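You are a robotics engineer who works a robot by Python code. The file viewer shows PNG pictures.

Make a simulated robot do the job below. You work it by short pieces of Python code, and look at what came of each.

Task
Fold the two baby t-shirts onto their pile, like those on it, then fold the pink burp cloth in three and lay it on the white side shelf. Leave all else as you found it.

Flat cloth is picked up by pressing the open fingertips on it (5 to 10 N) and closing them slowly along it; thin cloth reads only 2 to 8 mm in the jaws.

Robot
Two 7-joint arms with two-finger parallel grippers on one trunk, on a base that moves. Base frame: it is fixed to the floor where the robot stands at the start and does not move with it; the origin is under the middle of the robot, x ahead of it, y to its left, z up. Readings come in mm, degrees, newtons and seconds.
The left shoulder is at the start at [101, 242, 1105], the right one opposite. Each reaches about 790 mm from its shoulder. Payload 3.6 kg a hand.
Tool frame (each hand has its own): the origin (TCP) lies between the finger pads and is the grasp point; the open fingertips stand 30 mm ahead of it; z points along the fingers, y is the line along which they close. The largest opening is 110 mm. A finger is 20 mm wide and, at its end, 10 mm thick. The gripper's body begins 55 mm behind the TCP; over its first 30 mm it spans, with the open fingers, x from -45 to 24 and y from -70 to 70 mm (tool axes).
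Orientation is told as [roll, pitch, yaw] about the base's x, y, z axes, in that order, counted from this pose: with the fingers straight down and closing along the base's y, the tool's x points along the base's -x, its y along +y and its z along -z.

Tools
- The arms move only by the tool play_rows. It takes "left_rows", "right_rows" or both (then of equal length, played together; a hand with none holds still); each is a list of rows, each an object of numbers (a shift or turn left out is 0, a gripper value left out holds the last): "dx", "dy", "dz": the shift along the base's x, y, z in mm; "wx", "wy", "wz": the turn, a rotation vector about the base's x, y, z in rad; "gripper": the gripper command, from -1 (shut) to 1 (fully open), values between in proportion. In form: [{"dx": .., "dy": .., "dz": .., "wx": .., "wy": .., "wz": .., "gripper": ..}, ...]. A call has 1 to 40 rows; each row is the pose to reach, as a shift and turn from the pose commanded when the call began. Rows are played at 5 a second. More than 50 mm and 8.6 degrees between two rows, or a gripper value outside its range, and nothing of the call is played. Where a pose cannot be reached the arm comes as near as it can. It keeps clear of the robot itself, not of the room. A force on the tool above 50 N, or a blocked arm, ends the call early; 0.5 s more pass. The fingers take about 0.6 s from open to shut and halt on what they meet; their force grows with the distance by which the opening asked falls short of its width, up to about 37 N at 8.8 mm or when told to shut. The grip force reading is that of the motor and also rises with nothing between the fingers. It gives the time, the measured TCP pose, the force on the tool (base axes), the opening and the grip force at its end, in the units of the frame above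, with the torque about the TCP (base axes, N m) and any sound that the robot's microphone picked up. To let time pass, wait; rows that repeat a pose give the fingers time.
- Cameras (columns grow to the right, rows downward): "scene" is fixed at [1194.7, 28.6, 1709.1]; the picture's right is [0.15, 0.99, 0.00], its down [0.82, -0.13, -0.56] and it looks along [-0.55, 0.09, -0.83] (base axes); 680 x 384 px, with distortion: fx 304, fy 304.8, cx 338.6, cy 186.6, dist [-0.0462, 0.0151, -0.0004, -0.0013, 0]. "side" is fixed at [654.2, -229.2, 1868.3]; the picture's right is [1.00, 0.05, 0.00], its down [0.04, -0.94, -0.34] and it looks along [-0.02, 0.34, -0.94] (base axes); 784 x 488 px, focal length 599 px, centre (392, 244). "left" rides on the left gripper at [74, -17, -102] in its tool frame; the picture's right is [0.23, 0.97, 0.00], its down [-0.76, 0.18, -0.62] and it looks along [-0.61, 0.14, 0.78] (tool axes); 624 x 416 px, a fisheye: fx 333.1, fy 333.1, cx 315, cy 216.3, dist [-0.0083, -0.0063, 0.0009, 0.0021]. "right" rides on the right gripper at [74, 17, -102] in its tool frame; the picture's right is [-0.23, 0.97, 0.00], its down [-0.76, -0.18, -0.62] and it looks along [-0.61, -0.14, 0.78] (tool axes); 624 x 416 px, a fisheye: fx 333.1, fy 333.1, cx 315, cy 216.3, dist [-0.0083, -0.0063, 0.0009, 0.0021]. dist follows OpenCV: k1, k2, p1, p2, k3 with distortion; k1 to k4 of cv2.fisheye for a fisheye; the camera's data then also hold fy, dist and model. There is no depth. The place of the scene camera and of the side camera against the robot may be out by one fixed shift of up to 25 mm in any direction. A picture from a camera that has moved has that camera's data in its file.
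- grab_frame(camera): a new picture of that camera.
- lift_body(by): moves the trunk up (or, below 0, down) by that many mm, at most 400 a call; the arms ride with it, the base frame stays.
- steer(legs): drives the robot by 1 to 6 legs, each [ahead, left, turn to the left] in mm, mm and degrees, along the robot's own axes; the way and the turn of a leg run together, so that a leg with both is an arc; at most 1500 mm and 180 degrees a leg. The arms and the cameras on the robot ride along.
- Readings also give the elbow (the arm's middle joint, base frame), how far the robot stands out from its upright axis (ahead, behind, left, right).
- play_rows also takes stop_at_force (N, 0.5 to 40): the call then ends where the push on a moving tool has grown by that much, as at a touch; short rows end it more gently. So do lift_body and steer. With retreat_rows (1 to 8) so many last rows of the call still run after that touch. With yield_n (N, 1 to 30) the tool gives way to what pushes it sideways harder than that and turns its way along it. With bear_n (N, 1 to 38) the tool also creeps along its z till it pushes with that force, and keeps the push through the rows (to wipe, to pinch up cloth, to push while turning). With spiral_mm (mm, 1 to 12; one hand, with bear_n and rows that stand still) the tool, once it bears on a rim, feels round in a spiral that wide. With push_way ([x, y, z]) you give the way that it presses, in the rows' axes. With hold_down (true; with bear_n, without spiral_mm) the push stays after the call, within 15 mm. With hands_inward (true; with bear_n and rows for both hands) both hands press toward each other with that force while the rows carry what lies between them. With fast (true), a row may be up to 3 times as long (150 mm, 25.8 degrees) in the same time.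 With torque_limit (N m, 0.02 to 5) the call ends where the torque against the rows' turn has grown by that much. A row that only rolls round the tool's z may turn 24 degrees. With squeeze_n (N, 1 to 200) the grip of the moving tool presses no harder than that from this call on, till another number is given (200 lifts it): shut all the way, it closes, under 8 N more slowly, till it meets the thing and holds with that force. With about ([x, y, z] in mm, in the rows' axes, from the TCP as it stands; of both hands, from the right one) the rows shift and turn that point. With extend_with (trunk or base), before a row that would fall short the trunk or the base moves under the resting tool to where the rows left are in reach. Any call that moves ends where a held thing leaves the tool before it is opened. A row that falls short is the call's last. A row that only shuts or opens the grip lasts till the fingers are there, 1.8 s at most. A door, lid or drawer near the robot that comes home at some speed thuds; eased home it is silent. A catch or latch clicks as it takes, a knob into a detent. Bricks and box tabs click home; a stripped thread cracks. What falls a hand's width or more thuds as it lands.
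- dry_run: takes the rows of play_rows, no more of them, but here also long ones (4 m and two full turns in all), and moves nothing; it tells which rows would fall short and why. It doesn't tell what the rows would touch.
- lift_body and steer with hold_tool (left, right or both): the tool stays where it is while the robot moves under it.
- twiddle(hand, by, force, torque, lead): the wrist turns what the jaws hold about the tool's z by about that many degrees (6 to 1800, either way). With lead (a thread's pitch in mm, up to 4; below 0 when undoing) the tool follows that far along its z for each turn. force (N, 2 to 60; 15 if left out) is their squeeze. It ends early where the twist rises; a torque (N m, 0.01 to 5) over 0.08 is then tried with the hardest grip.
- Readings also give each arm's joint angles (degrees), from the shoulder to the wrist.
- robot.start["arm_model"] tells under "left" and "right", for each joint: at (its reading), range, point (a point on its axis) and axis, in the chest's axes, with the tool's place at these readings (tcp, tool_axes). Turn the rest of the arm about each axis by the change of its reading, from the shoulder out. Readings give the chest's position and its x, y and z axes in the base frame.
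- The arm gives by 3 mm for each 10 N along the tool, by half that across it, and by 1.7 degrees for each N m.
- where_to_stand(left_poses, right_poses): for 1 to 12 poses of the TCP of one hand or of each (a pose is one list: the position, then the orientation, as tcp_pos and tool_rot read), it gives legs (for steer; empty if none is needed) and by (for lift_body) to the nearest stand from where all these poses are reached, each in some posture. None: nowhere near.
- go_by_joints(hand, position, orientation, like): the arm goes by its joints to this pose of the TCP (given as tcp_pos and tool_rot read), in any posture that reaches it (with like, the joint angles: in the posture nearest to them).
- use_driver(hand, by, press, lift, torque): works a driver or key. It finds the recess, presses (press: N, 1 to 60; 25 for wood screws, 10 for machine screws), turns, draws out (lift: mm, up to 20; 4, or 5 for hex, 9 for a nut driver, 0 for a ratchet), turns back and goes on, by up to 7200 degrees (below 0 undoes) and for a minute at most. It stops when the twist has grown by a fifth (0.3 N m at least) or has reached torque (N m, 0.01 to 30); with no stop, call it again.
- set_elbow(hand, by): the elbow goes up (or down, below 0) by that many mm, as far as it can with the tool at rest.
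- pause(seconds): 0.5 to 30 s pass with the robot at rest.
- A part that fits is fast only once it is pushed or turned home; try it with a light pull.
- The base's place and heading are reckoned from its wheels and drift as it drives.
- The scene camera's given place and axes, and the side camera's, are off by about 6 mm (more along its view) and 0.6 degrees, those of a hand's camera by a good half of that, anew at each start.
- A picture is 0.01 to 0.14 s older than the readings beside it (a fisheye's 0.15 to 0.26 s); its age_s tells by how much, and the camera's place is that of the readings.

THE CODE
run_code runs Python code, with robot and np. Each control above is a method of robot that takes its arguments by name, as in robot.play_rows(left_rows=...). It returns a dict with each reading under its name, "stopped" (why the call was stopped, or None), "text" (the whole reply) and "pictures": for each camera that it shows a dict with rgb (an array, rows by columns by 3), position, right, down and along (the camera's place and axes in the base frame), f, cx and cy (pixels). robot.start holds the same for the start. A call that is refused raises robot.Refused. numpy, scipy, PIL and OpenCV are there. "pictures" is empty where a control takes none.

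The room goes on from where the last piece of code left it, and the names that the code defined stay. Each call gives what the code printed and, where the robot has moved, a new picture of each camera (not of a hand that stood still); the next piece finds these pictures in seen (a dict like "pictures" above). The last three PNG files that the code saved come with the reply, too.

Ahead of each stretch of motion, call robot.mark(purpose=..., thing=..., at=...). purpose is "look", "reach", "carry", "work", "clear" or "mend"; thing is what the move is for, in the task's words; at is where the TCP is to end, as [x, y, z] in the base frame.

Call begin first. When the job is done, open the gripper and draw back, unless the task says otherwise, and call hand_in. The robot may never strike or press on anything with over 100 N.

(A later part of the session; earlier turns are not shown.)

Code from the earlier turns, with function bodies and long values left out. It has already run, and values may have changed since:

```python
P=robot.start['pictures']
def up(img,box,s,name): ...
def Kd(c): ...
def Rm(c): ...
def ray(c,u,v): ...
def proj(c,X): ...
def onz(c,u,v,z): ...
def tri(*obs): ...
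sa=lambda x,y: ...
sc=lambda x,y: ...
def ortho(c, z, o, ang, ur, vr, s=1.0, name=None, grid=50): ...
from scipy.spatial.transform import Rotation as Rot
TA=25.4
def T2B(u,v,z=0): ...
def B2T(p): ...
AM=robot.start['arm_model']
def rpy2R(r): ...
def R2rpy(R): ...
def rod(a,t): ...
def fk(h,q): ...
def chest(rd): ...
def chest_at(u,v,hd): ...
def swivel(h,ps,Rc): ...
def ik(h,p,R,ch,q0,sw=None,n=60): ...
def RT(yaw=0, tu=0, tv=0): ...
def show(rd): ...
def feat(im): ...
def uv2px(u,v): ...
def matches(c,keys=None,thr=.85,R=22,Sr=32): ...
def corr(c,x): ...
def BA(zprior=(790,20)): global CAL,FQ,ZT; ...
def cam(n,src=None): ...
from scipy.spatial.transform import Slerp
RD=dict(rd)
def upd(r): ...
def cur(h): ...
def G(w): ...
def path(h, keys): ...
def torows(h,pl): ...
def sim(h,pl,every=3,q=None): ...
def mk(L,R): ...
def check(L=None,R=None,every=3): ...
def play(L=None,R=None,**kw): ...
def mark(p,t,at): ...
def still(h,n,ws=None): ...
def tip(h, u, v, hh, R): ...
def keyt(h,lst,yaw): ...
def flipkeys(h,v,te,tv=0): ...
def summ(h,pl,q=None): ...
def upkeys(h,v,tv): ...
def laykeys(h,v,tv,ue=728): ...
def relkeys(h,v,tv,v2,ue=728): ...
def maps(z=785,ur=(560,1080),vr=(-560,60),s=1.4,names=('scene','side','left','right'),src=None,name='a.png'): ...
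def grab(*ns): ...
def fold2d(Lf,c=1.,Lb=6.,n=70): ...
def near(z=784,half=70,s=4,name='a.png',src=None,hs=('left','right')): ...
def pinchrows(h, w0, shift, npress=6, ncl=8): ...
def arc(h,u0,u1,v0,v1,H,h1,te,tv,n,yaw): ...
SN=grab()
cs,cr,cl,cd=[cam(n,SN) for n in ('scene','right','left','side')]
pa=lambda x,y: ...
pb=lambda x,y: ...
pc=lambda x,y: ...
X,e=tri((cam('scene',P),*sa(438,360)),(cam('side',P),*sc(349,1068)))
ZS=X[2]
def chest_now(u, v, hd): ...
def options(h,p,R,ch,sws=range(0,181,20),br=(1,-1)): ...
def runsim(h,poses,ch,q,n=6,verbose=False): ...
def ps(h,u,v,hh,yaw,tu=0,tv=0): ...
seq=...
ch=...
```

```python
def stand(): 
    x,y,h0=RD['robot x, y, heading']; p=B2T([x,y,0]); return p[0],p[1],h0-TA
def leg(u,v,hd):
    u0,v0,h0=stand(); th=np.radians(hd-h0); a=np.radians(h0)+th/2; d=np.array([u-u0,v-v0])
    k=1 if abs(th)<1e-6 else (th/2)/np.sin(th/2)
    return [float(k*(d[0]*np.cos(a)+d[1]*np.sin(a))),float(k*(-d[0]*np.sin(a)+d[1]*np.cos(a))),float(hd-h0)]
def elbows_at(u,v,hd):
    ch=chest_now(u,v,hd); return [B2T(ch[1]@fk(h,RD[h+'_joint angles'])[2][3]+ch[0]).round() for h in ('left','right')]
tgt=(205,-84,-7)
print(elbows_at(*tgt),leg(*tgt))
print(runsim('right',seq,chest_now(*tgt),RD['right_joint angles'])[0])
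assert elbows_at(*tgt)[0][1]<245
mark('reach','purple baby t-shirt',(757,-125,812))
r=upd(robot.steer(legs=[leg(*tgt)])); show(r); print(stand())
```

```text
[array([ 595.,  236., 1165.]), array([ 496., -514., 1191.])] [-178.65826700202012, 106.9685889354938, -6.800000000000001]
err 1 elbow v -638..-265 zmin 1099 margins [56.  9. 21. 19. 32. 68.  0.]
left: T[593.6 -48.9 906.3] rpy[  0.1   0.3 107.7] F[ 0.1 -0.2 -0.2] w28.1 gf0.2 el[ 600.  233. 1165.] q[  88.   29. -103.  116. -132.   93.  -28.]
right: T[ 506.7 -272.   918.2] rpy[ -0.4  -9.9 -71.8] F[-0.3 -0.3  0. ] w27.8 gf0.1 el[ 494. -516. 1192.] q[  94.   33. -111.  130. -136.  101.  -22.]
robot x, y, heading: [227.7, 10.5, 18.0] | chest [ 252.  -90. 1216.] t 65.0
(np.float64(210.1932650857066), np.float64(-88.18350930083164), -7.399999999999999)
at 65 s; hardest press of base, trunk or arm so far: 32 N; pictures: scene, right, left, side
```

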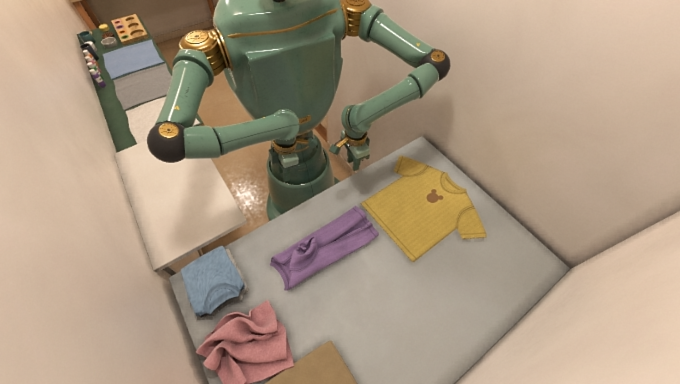

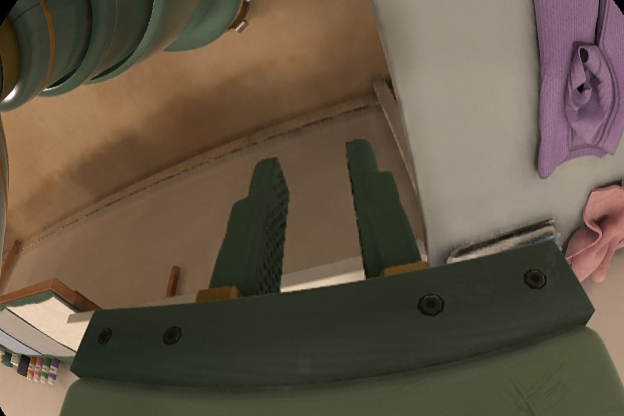

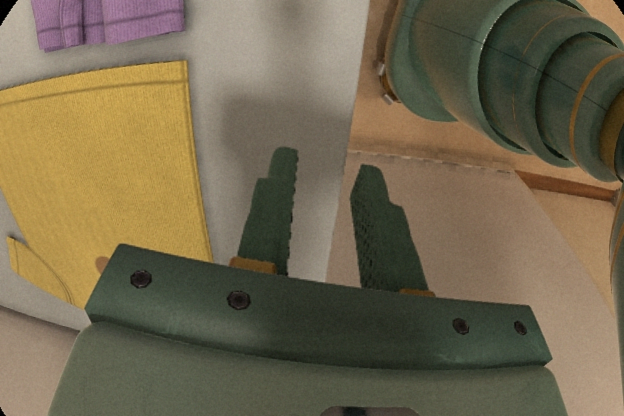

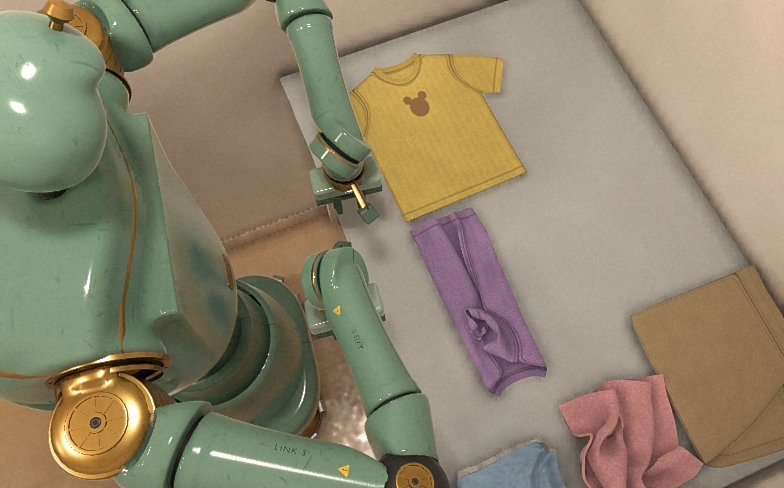

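```python
maps(z=795,ur=(640,900),vr=(-500,-40),s=2)
m=matches(seen['left'],'y_')
for k,px in m.items(): print(k,B2T(onz(cam('left'),*px,785))[:2]-FQ[k])
up(seen['side']['rgb'],(400,195,570,405),5,'b.png')
up(seen['right']['rgb'],(500,0,624,190),6,'c.png')
```

```text
y_hemN [0.2 1. ]
y_pitF [3.5 1.3]
at 65 s; hardest press of base, trunk or arm so far: 32 N; pictures: a.png, b.png, c.png
```

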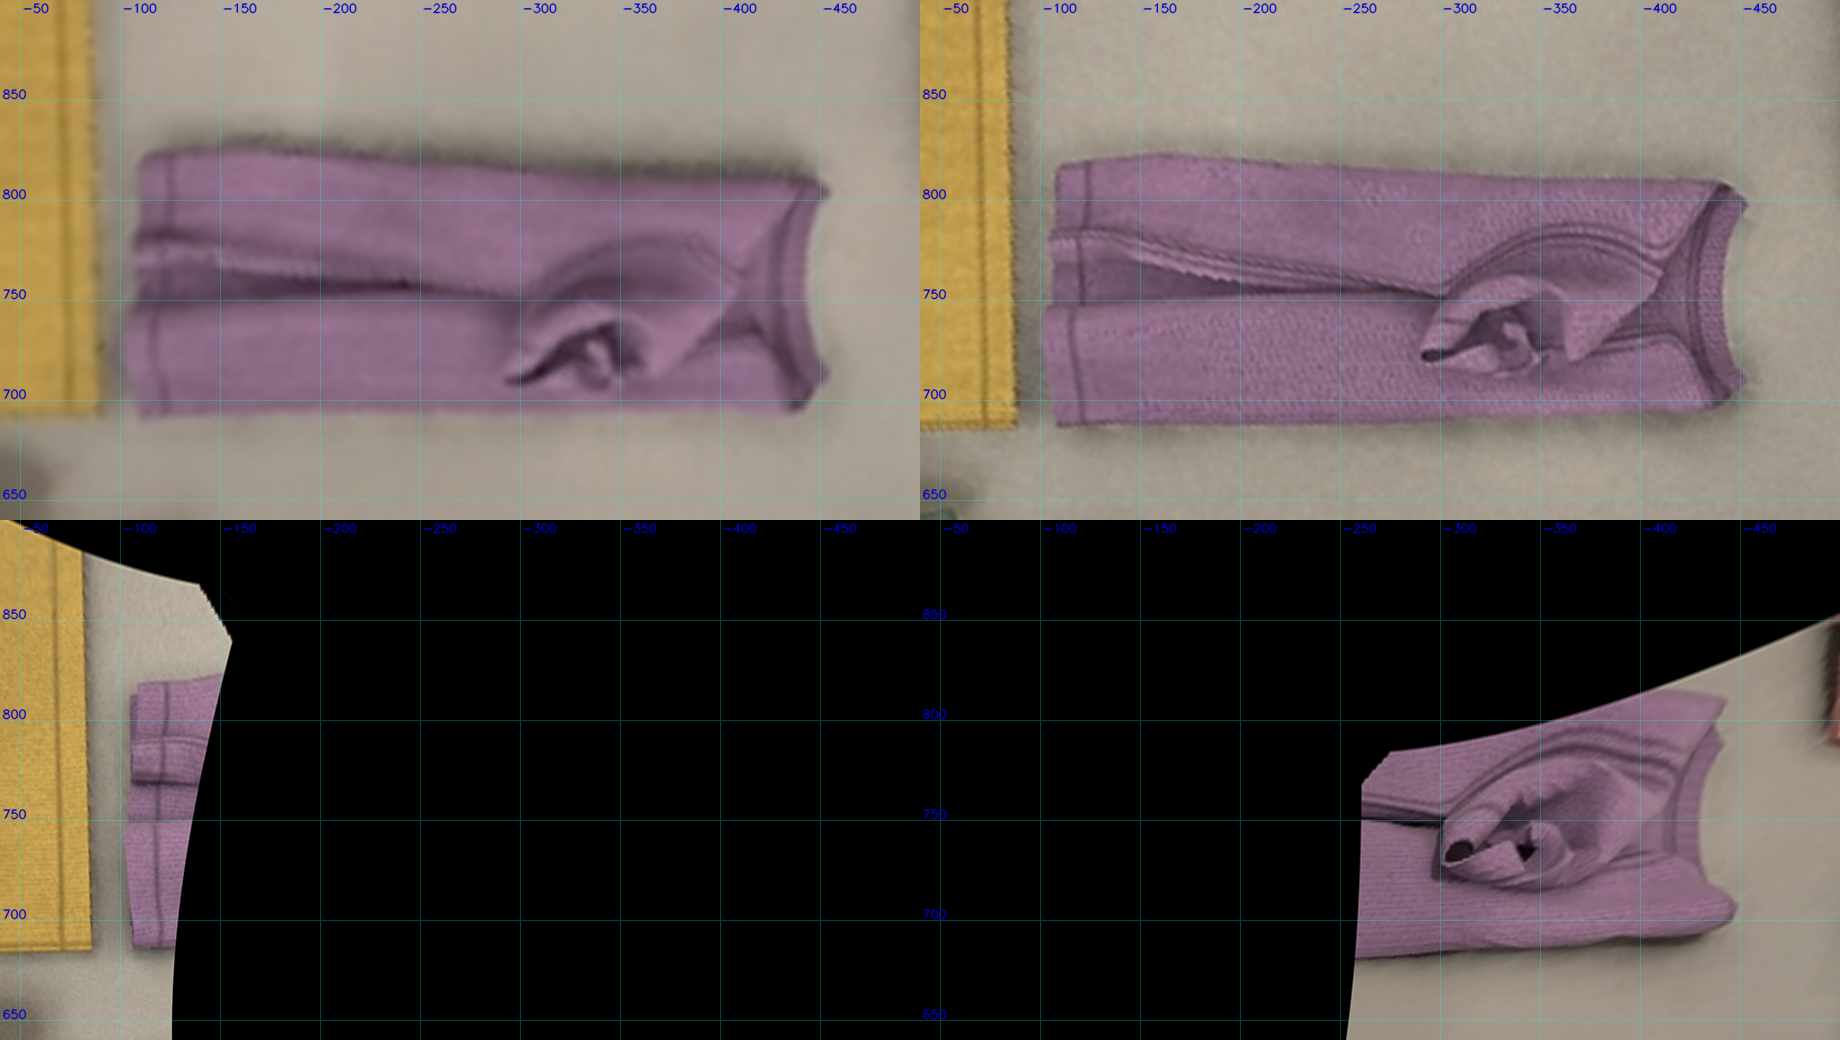

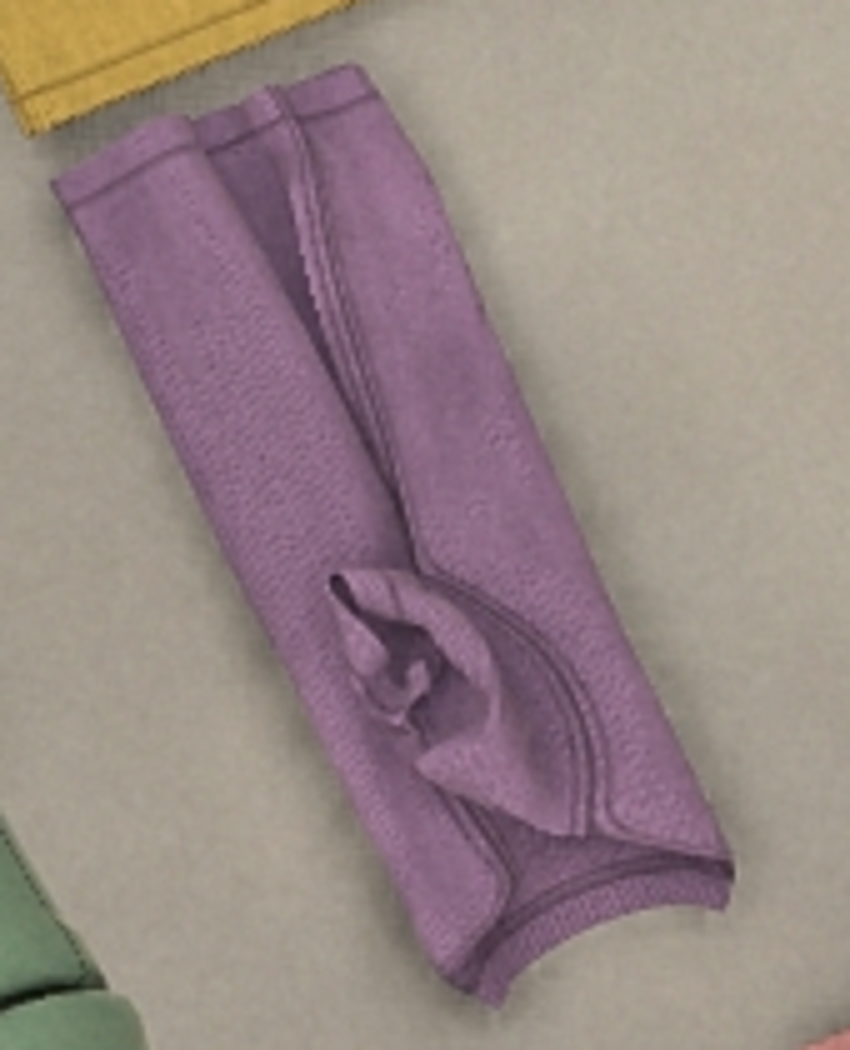

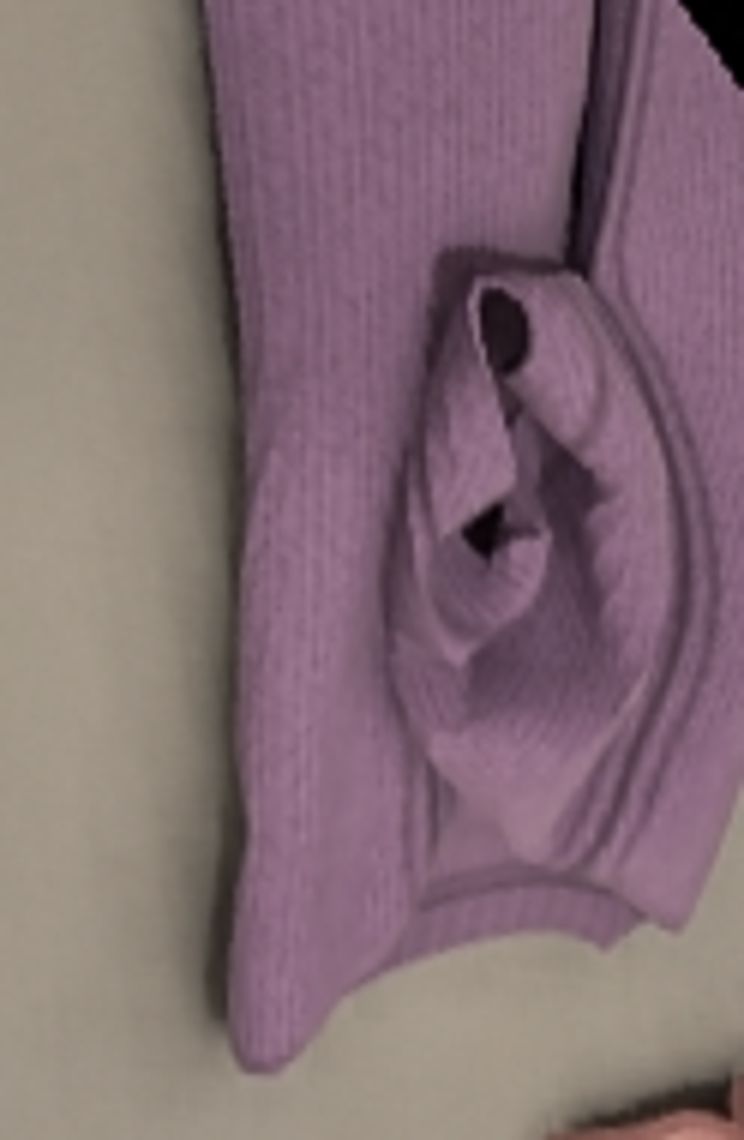

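```python
mark('mend','purple baby t-shirt',(757,-345,820))
R=path('right',keyt('right',[(1,520,-282,110,(0,-9),20),(6,700,-335,95,(0,-3),None),(9,752,-344,62,0,None),(11,757,-345,44,0,None)],-90))
summ('right',R)
r=play(None,R)
SN=grab('right'); near(z=808,src=SN,s=7,hs=('right',))
```

```text
right err 0 elbow v -531.0 -467.0 zmin 1151.0 margins [74. 46. 34. 15. 28. 66. 92.] end [  86.   23. -105.   63. -113.   80.  -80.] sw 102
left: T[594.2 -49.6 906.2] rpy[  0.1   0.2 107.7] F[ 0.  -0.2 -0.2] w28.1 gf0.2 el[ 601.  233. 1165.] q[  88.   29. -103.  116. -132.   93.  -28.]
right: T[ 755.4 -344.9  852.6] rpy[  0.    0.1 -64.5] F[-0.3 -0.1 -0.4] w20.0 gf0.1 el[ 516. -469. 1151.] q[  86.   23. -106.   63. -113.   80.  -80.]
right joints allow a turn about the tool's z of: [270.0, -90.0] | robot x, y, heading: [228.1, 10.4, 18.0] | chest [ 253.  -91. 1216.] t 67.7
l swivel 94; r swivel 102;
at 68 s; hardest press of base, trunk or arm so far: 32 N; pictures: scene, right, side, a.png
```

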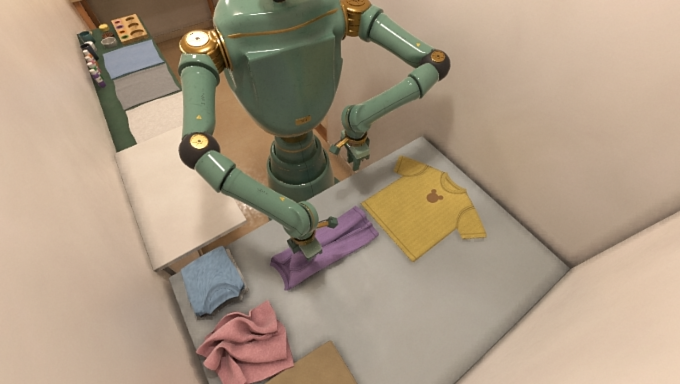

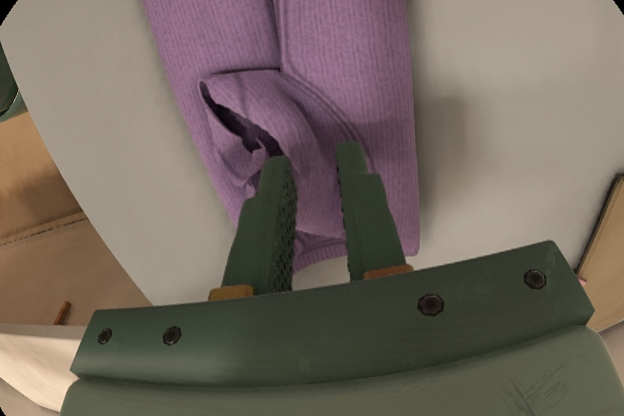

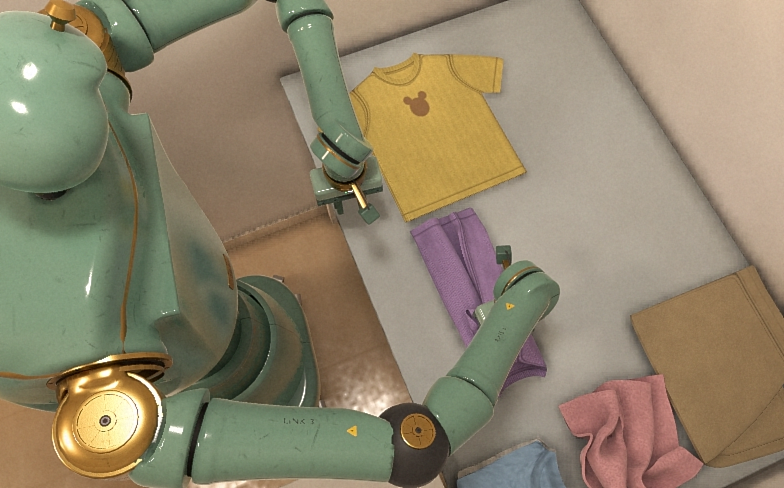

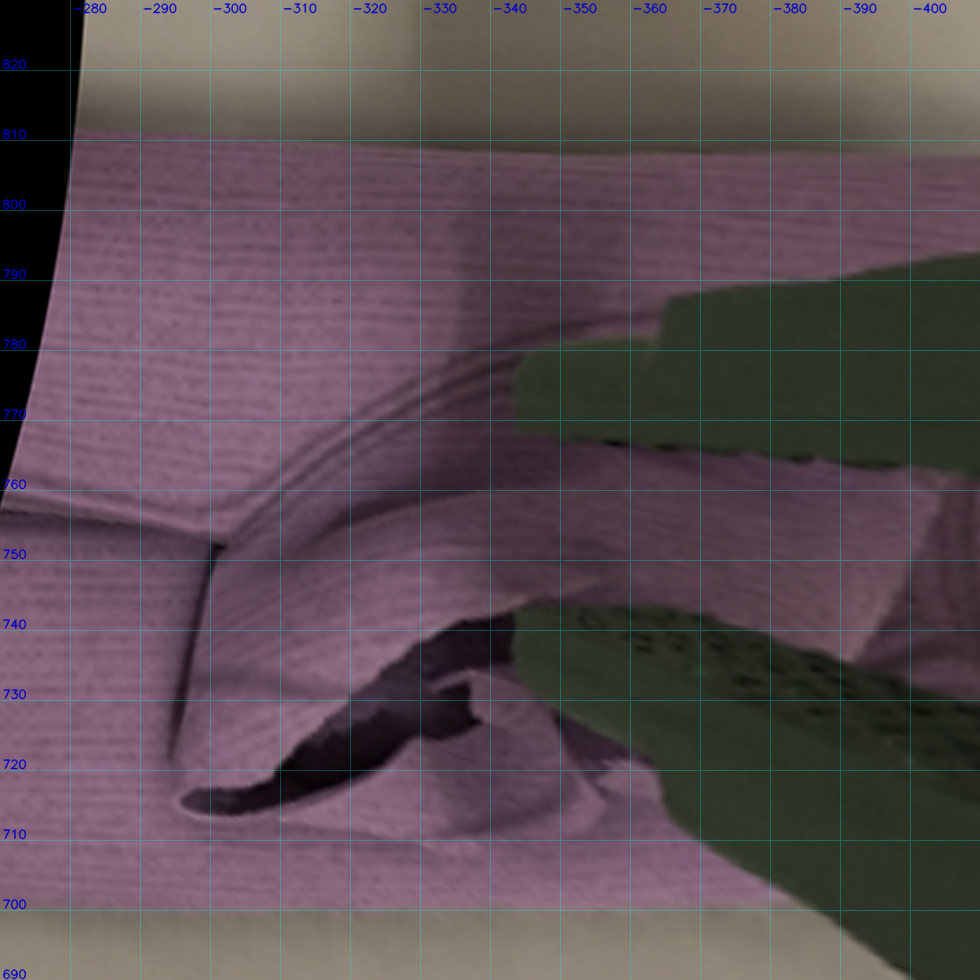

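```python
R=path('right',keyt('right',[(3,756,-343,15,0,None)],-90)); r=play(None,R)
p,Ra=cur('right'); R=[(p,Ra,None)]*6+[(p+np.array([-8*f,2*f,0]),Ra,20+86*f) for f in np.arange(1,15)/14]
r=play(None,R,bear_n=3)
```

```text
left: T[594.1 -49.6 906.2] rpy[  0.1   0.2 107.7] F[-0.1 -0.2 -0.2] w28.1 gf0.0 el[ 601.  233. 1165.] q[  88.   29. -103.  116. -132.   93.  -28.]
right: T[ 753.8 -343.4  823.5] rpy[  0.1   0.1 -64.5] F[ 0.3 -0.5  0.1] w20.0 gf0.0 el[ 516. -459. 1133.] q[  83.   22. -106.   59. -113.   77.  -80.]
right joints allow a turn about the tool's z of: [270.0, -90.0] | robot x, y, heading: [228.1, 10.4, 18.0] | chest [ 253.  -91. 1216.] t 69.3
l swivel 94; r swivel 102; 
left: T[594.  -49.6 906.3] rpy[  0.1   0.2 107.7] F[-0.1 -0.2 -0.2] w28.1 gf0.1 el[ 601.  233. 1165.] q[  88.   29. -103.  116. -132.   93.  -28.]
right: T[ 745.7 -340.7  813.9] rpy[  0.2  -0.3 -64.5] F[-0.9 -0.3  2.8] w106.0 gf0.0 el[ 514. -461. 1129.] q[  82.   22. -106.   61. -114.   76.  -77.]
right joints allow a turn about the tool's z of: [270.0, -90.0] | robot x, y, heading: [228.1, 10.4, 18.0] | chest [ 253.  -91. 1216.] t 85.5
l swivel 94; r swivel 102;
at 86 s; hardest press of base, trunk or arm so far: 32 N; pictures: scene, right, side
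```

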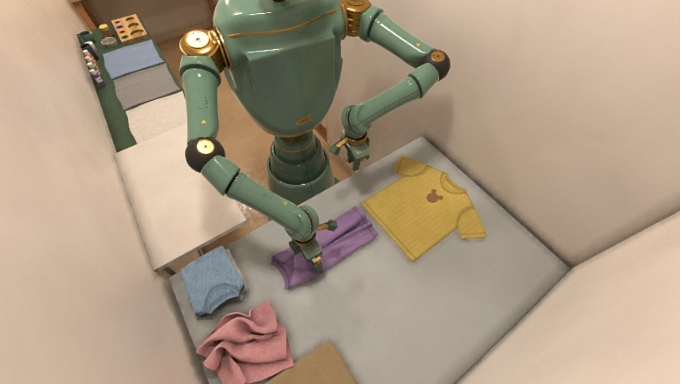

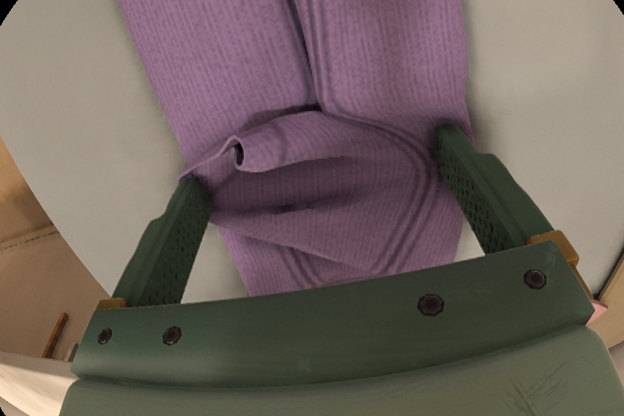

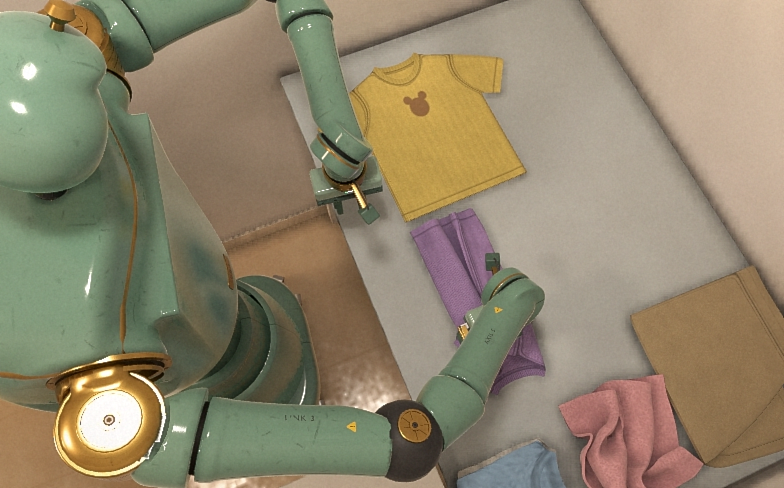

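```python
mark('reach','purple baby t-shirt',(757,-128,812))
def kk(h,lst):
    out=[]
    for t,u,v,hh,yaw,tu,tv,w in lst:
        R=RT(yaw,tu,tv); out.append((t,tip(h,u,v,hh,R),R,w))
    return path(h,out)
R=kk('right',[(2,748,-341,30,-90,0,0,106),(4,750,-325,70,-78,0,0,100),(11,757,-180,90,-22,0,0,40),(14,757,-135,60,0,0,0,36)])
summ('right',R); print(robot.dry_run(**mk(None,R))['text'])
r=play(None,R)
SN=grab('scene','side','right'); maps(z=795,ur=(640,900),vr=(-500,-40),s=2,src=SN,names=('scene','right'))
```

```text
right err 0 elbow v -472.0 -312.0 zmin 1135.0 margins [77. 17. 36. 45. 50. 80. 15.] end [  88.   -6. -111.   47. -106.   82. -157.] sw 105
every row is in reach
left: T[594.2 -49.7 906.3] rpy[  0.1   0.2 107.7] F[ 0.  -0.1 -0.2] w28.1 gf0.1 el[ 601.  233. 1165.] q[  88.   29. -103.  116. -132.   93.  -28.]
right: T[ 755.4 -135.3  868. ] rpy[ 0.   0.3 25.1] F[ 0.   0.1 -0.7] w37.3 gf0.2 el[ 548. -310. 1158.] q[  88.   -7. -112.   47. -106.   82. -157.]
right joints allow a turn about the tool's z of: [340.0, -10.0] | robot x, y, heading: [228.1, 10.4, 18.0] | chest [ 253.  -91. 1216.] t 88.8
l swivel 94; r swivel 106;
at 89 s; hardest press of base, trunk or arm so far: 32 N; pictures: scene, right, side, a.png
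```

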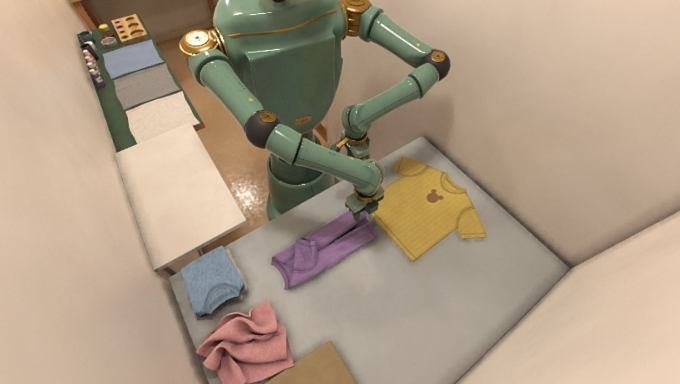

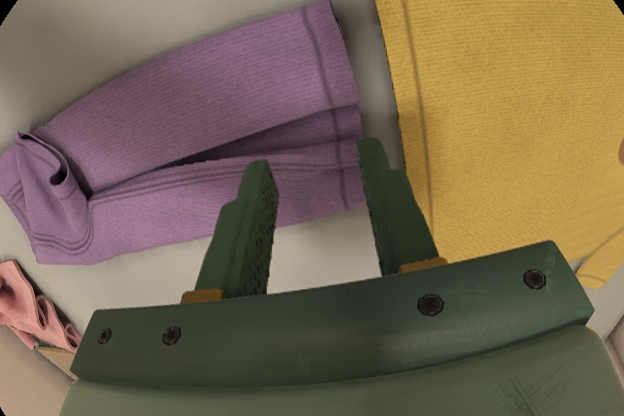

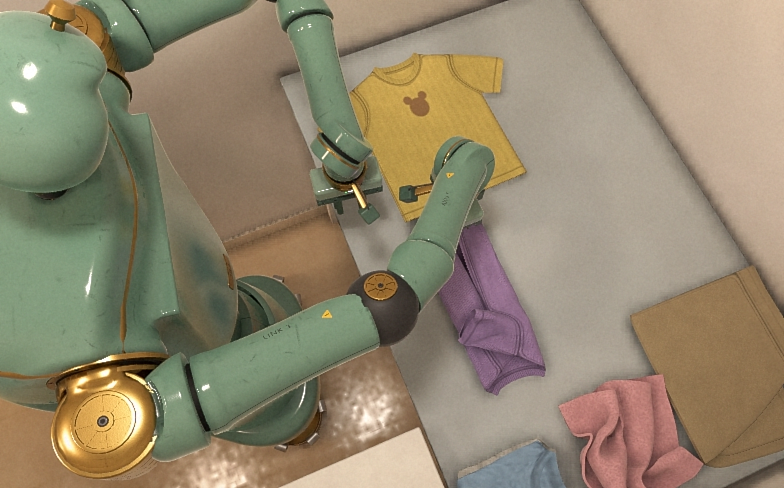

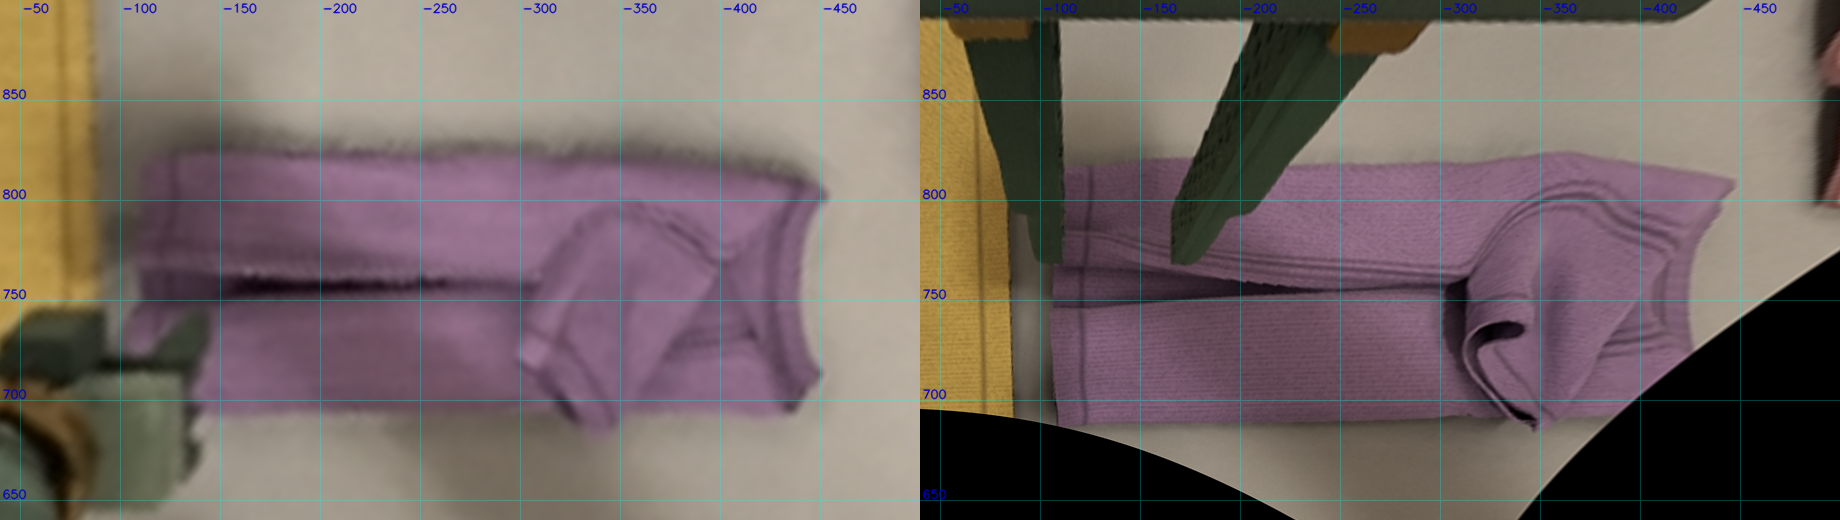

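```python
R=kk('right',[(4,757,-133.5,9,0,0,0,36)]); r=play(None,R)
mark('work','purple baby t-shirt',(755,-148,809))
r=play(None,pinchrows('right',36,(0,-15,0),7,9),bear_n=8)
```

```text
left: T[594.2 -49.6 906.3] rpy[  0.1   0.3 107.7] F[-0.  -0.1 -0.2] w28.1 gf0.1 el[ 601.  233. 1165.] q[  88.   29. -103.  116. -132.   93.  -28.]
right: T[ 754.8 -133.   817.2] rpy[-0.2  0.2 25.4] F[-0.2 -0.4  0. ] w34.3 gf0.1 el[ 536. -284. 1121.] q[  81.  -11. -113.   36. -106.   78. -161.]
right joints allow a turn about the tool's z of: [340.0, -10.0] | robot x, y, heading: [228.1, 10.4, 18.0] | chest [ 253.  -91. 1216.] t 90.2
l swivel 94; r swivel 104; 
left: T[593.8 -49.3 906.4] rpy[  0.1   0.3 107.7] F[ 0.  -0.1  0. ] w28.1 gf0.1 el[ 601.  233. 1165.] q[  88.   29. -103.  116. -132.   93.  -28.]
right: T[ 754.7 -146.6  810.7] rpy[ 0.  -0.3 25.5] F[-0.1  2.5  7.9] w6.4 gf9.9 el[ 537. -298. 1120.] q[  81.   -9. -113.   38. -106.   76. -160.]
right joints allow a turn about the tool's z of: [340.0, -10.0] | robot x, y, heading: [228.1, 10.4, 18.0] | chest [ 252.  -91. 1216.] t 93.8
l swivel 94; r swivel 104;
at 94 s; hardest press of base, trunk or arm so far: 32 N; pictures: scene, right, side
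```

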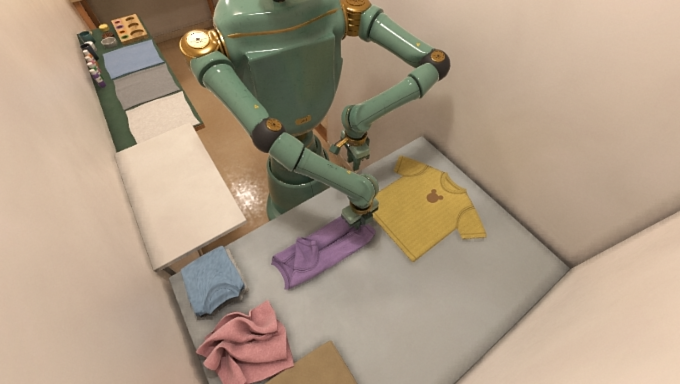

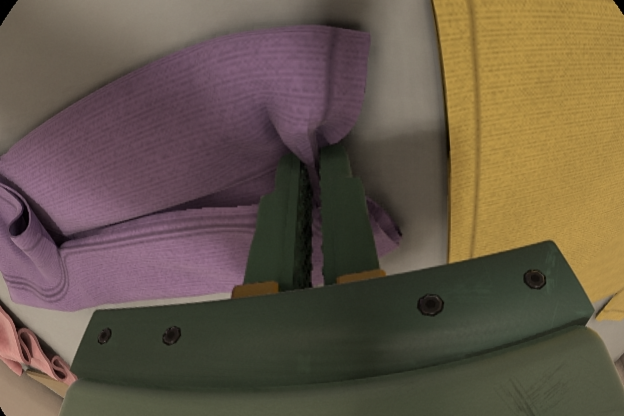

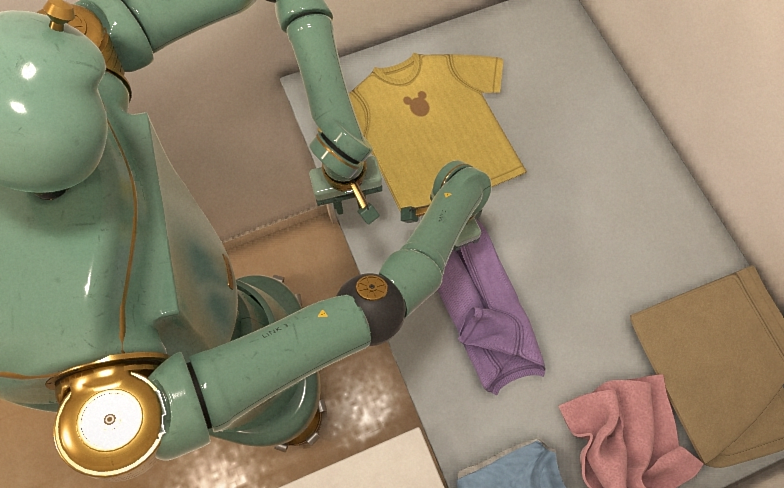

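```python
mark('work','purple baby t-shirt',(755,-408,850))
HF=kk('right',[(3,757,-152,28,0,0,3,None),(7,757,-180,60,0,0,9,None),(12,756,-250,74,0,0,17,None),(17,755,-330,68,0,0,24,None),(22,754,-392,48,0,0,30,None)])
summ('right',HF)
r=play(None,HF[:13])
```

```text
right err 0 elbow v -512.0 -307.0 zmin 1113.0 margins [82. 16. 35. 39. 59. 81.  0.] end [  75.   33.  -87.   47.  -90.   83. -172.] sw 91
left: T[594.2 -49.5 906.2] rpy[  0.1   0.2 107.7] F[-0.1 -0.2 -0.2] w28.1 gf0.0 el[ 601.  233. 1165.] q[  88.   29. -103.  116. -132.   93.  -28.]
right: T[ 753.8 -276.9  877.7] rpy[17.9  0.2 25.3] F[ 0.1 -0.2 -0.5] w4.6 gf36.2 el[ 516. -471. 1154.] q[  86.   24. -102.   66.  -96.   72. -171.]
right joints allow a turn about the tool's z of: [350.0, 0.0] | robot x, y, heading: [228.1, 10.4, 18.0] | chest [ 253.  -91. 1217.] t 97.1
l swivel 94; r swivel 99;
at 97 s; hardest press of base, trunk or arm so far: 32 N; pictures: scene, right, side
```

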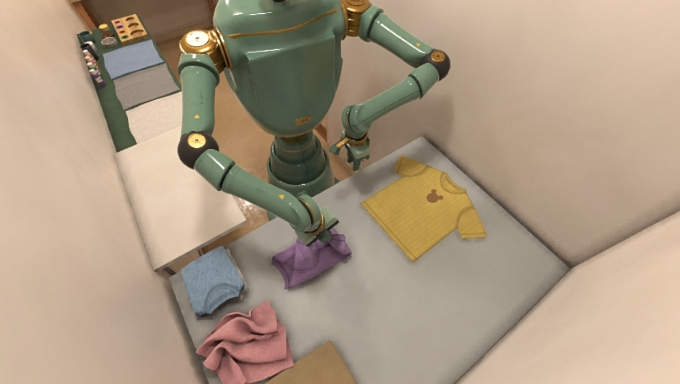

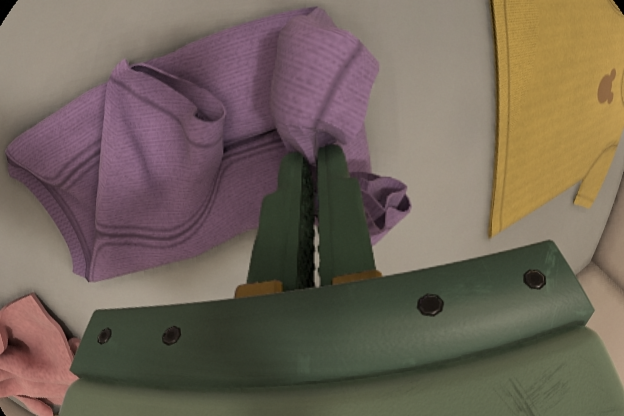

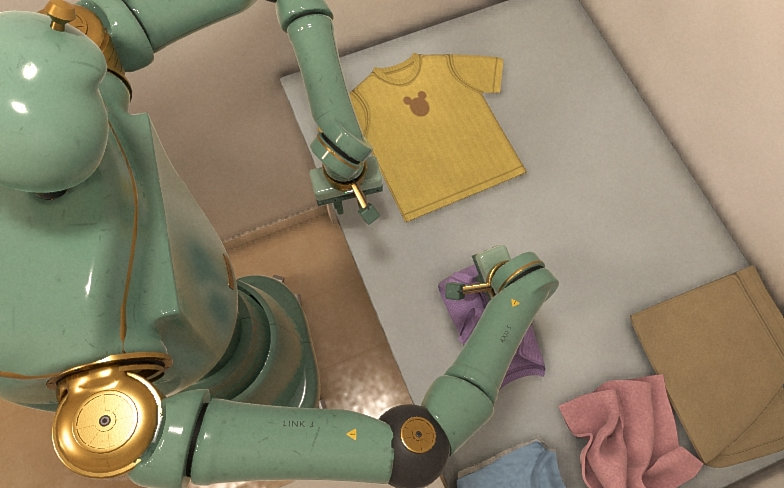

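```python
up(seen['right']['rgb'],(180,0,460,270),4,'a.png')
up(seen['scene']['rgb'],(262,205,372,295),10,'b.png')
up(seen['side']['rgb'],(420,240,570,400),6,'c.png')
```

```text
at 97 s; hardest press of base, trunk or arm so far: 32 N; pictures: a.png, b.png, c.png
```

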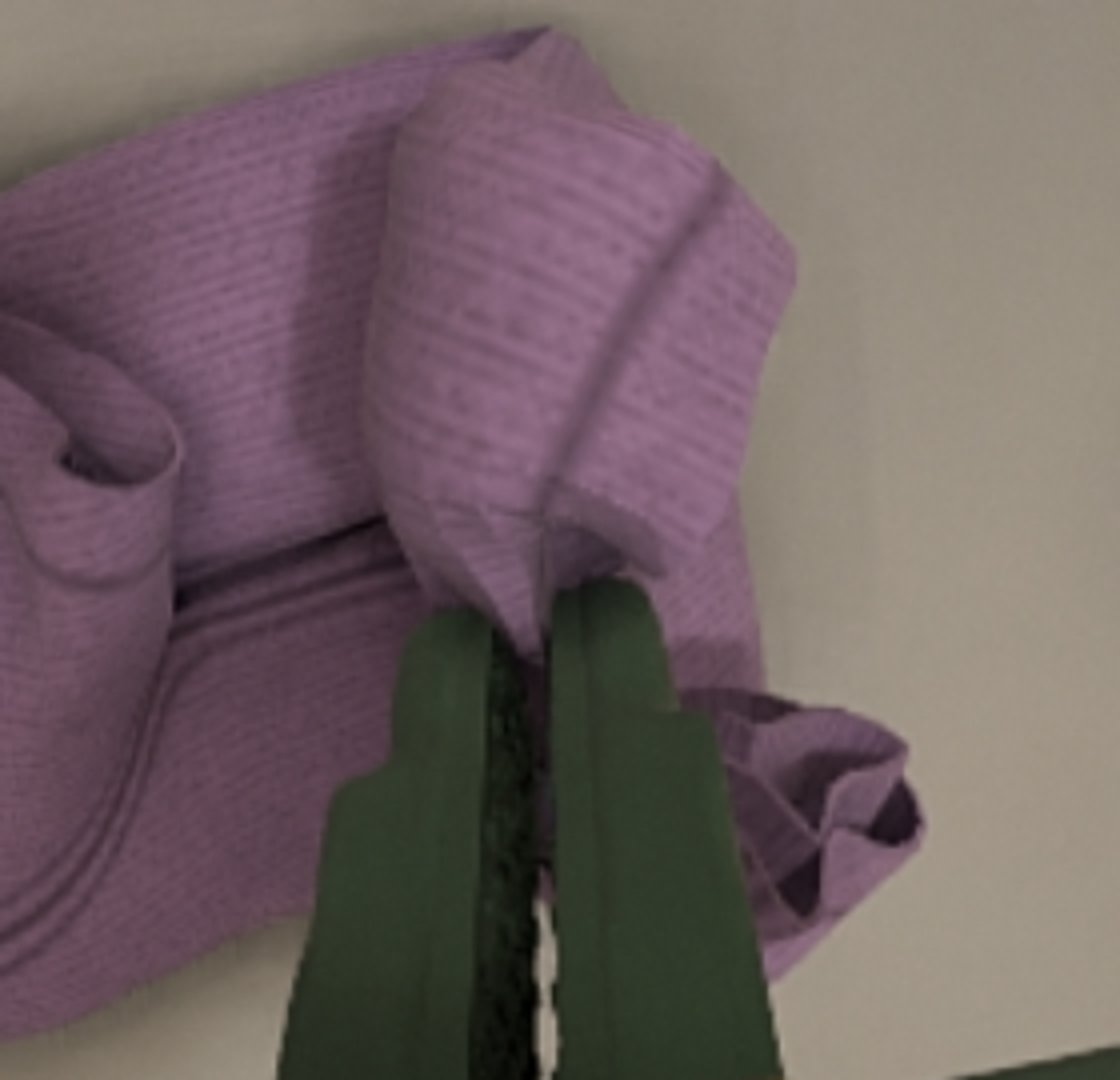

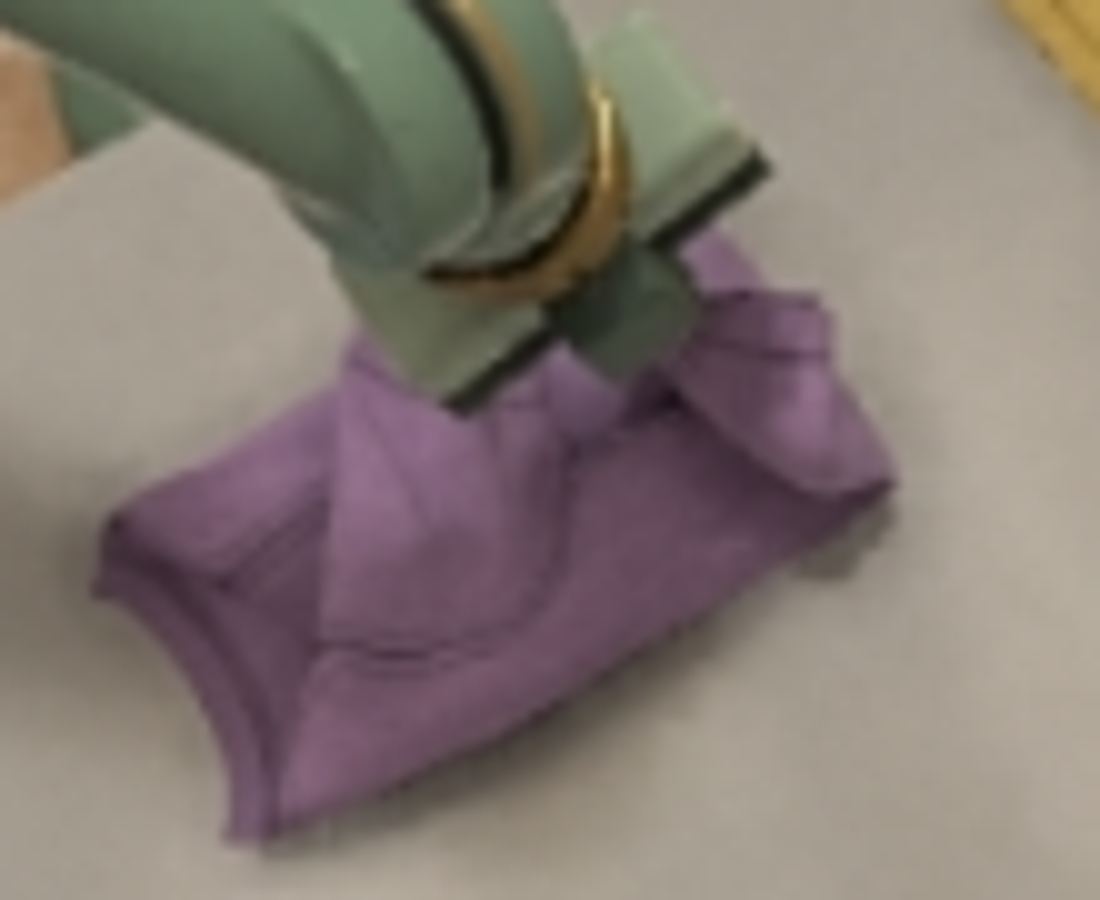

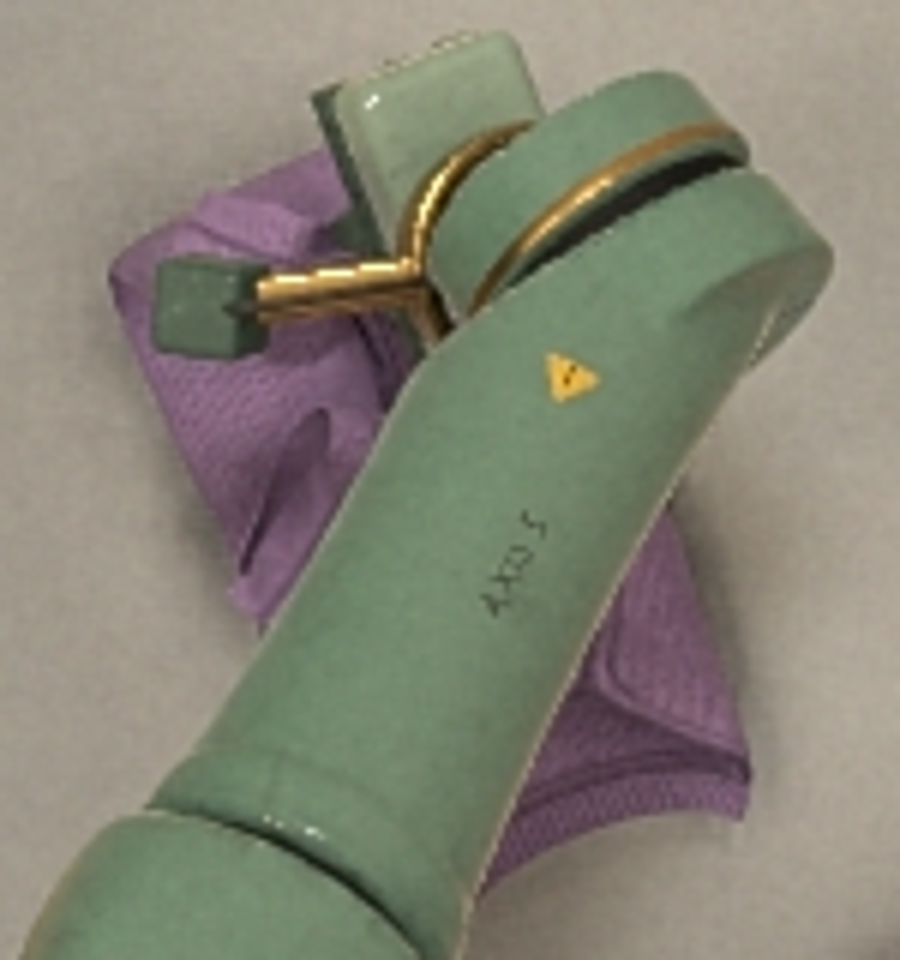

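```python
R=kk('right',[(4,755,-335,78,0,0,26,None),(9,754,-395,52,0,0,36,None)])
summ('right',R); r=play(None,R)
SN=grab('scene','right'); up(SN['right']['rgb'],(150,0,520,270),3,'a.png'); up(SN['scene']['rgb'],(255,205,365,295),9,'b.png')
```

```text
right err 0 elbow v -517.0 -483.0 zmin 1102.0 margins [83. 49. 44. 39. 72. 75.  0.] end [  72.   31.  -80.   41.  -90.   89. -172.] sw 86
left: T[594.1 -49.9 906.2] rpy[  0.1   0.2 107.7] F[-0.1  0.  -0.2] w28.1 gf0.2 el[ 601.  233. 1165.] q[  88.   29. -103.  116. -132.   93.  -28.]
right: T[ 753.2 -285.1  878.6] rpy[19.   0.  25.3] F[ 0.1 -0.  -0.5] w4.6 gf36.4 el[ 514. -477. 1159.] q[  88.   25. -105.   66.  -92.   70. -172.]
right hand out of reach, approached as far as the arm can: row 1 (row 1: joint 7 at its end (1 is at the shoulder); short by 12.0 mm and 1.0 degrees) | right joints allow a turn about the tool's z of: [340.0, 0.0] | robot x, y, heading: [228.1, 10.4, 18.0] | chest [ 253.  -91. 1216.] t 97.6
l swivel 94; r swivel 102;
at 98 s; hardest press of base, trunk or arm so far: 32 N; pictures: scene, right, side, a.png, b.png
```

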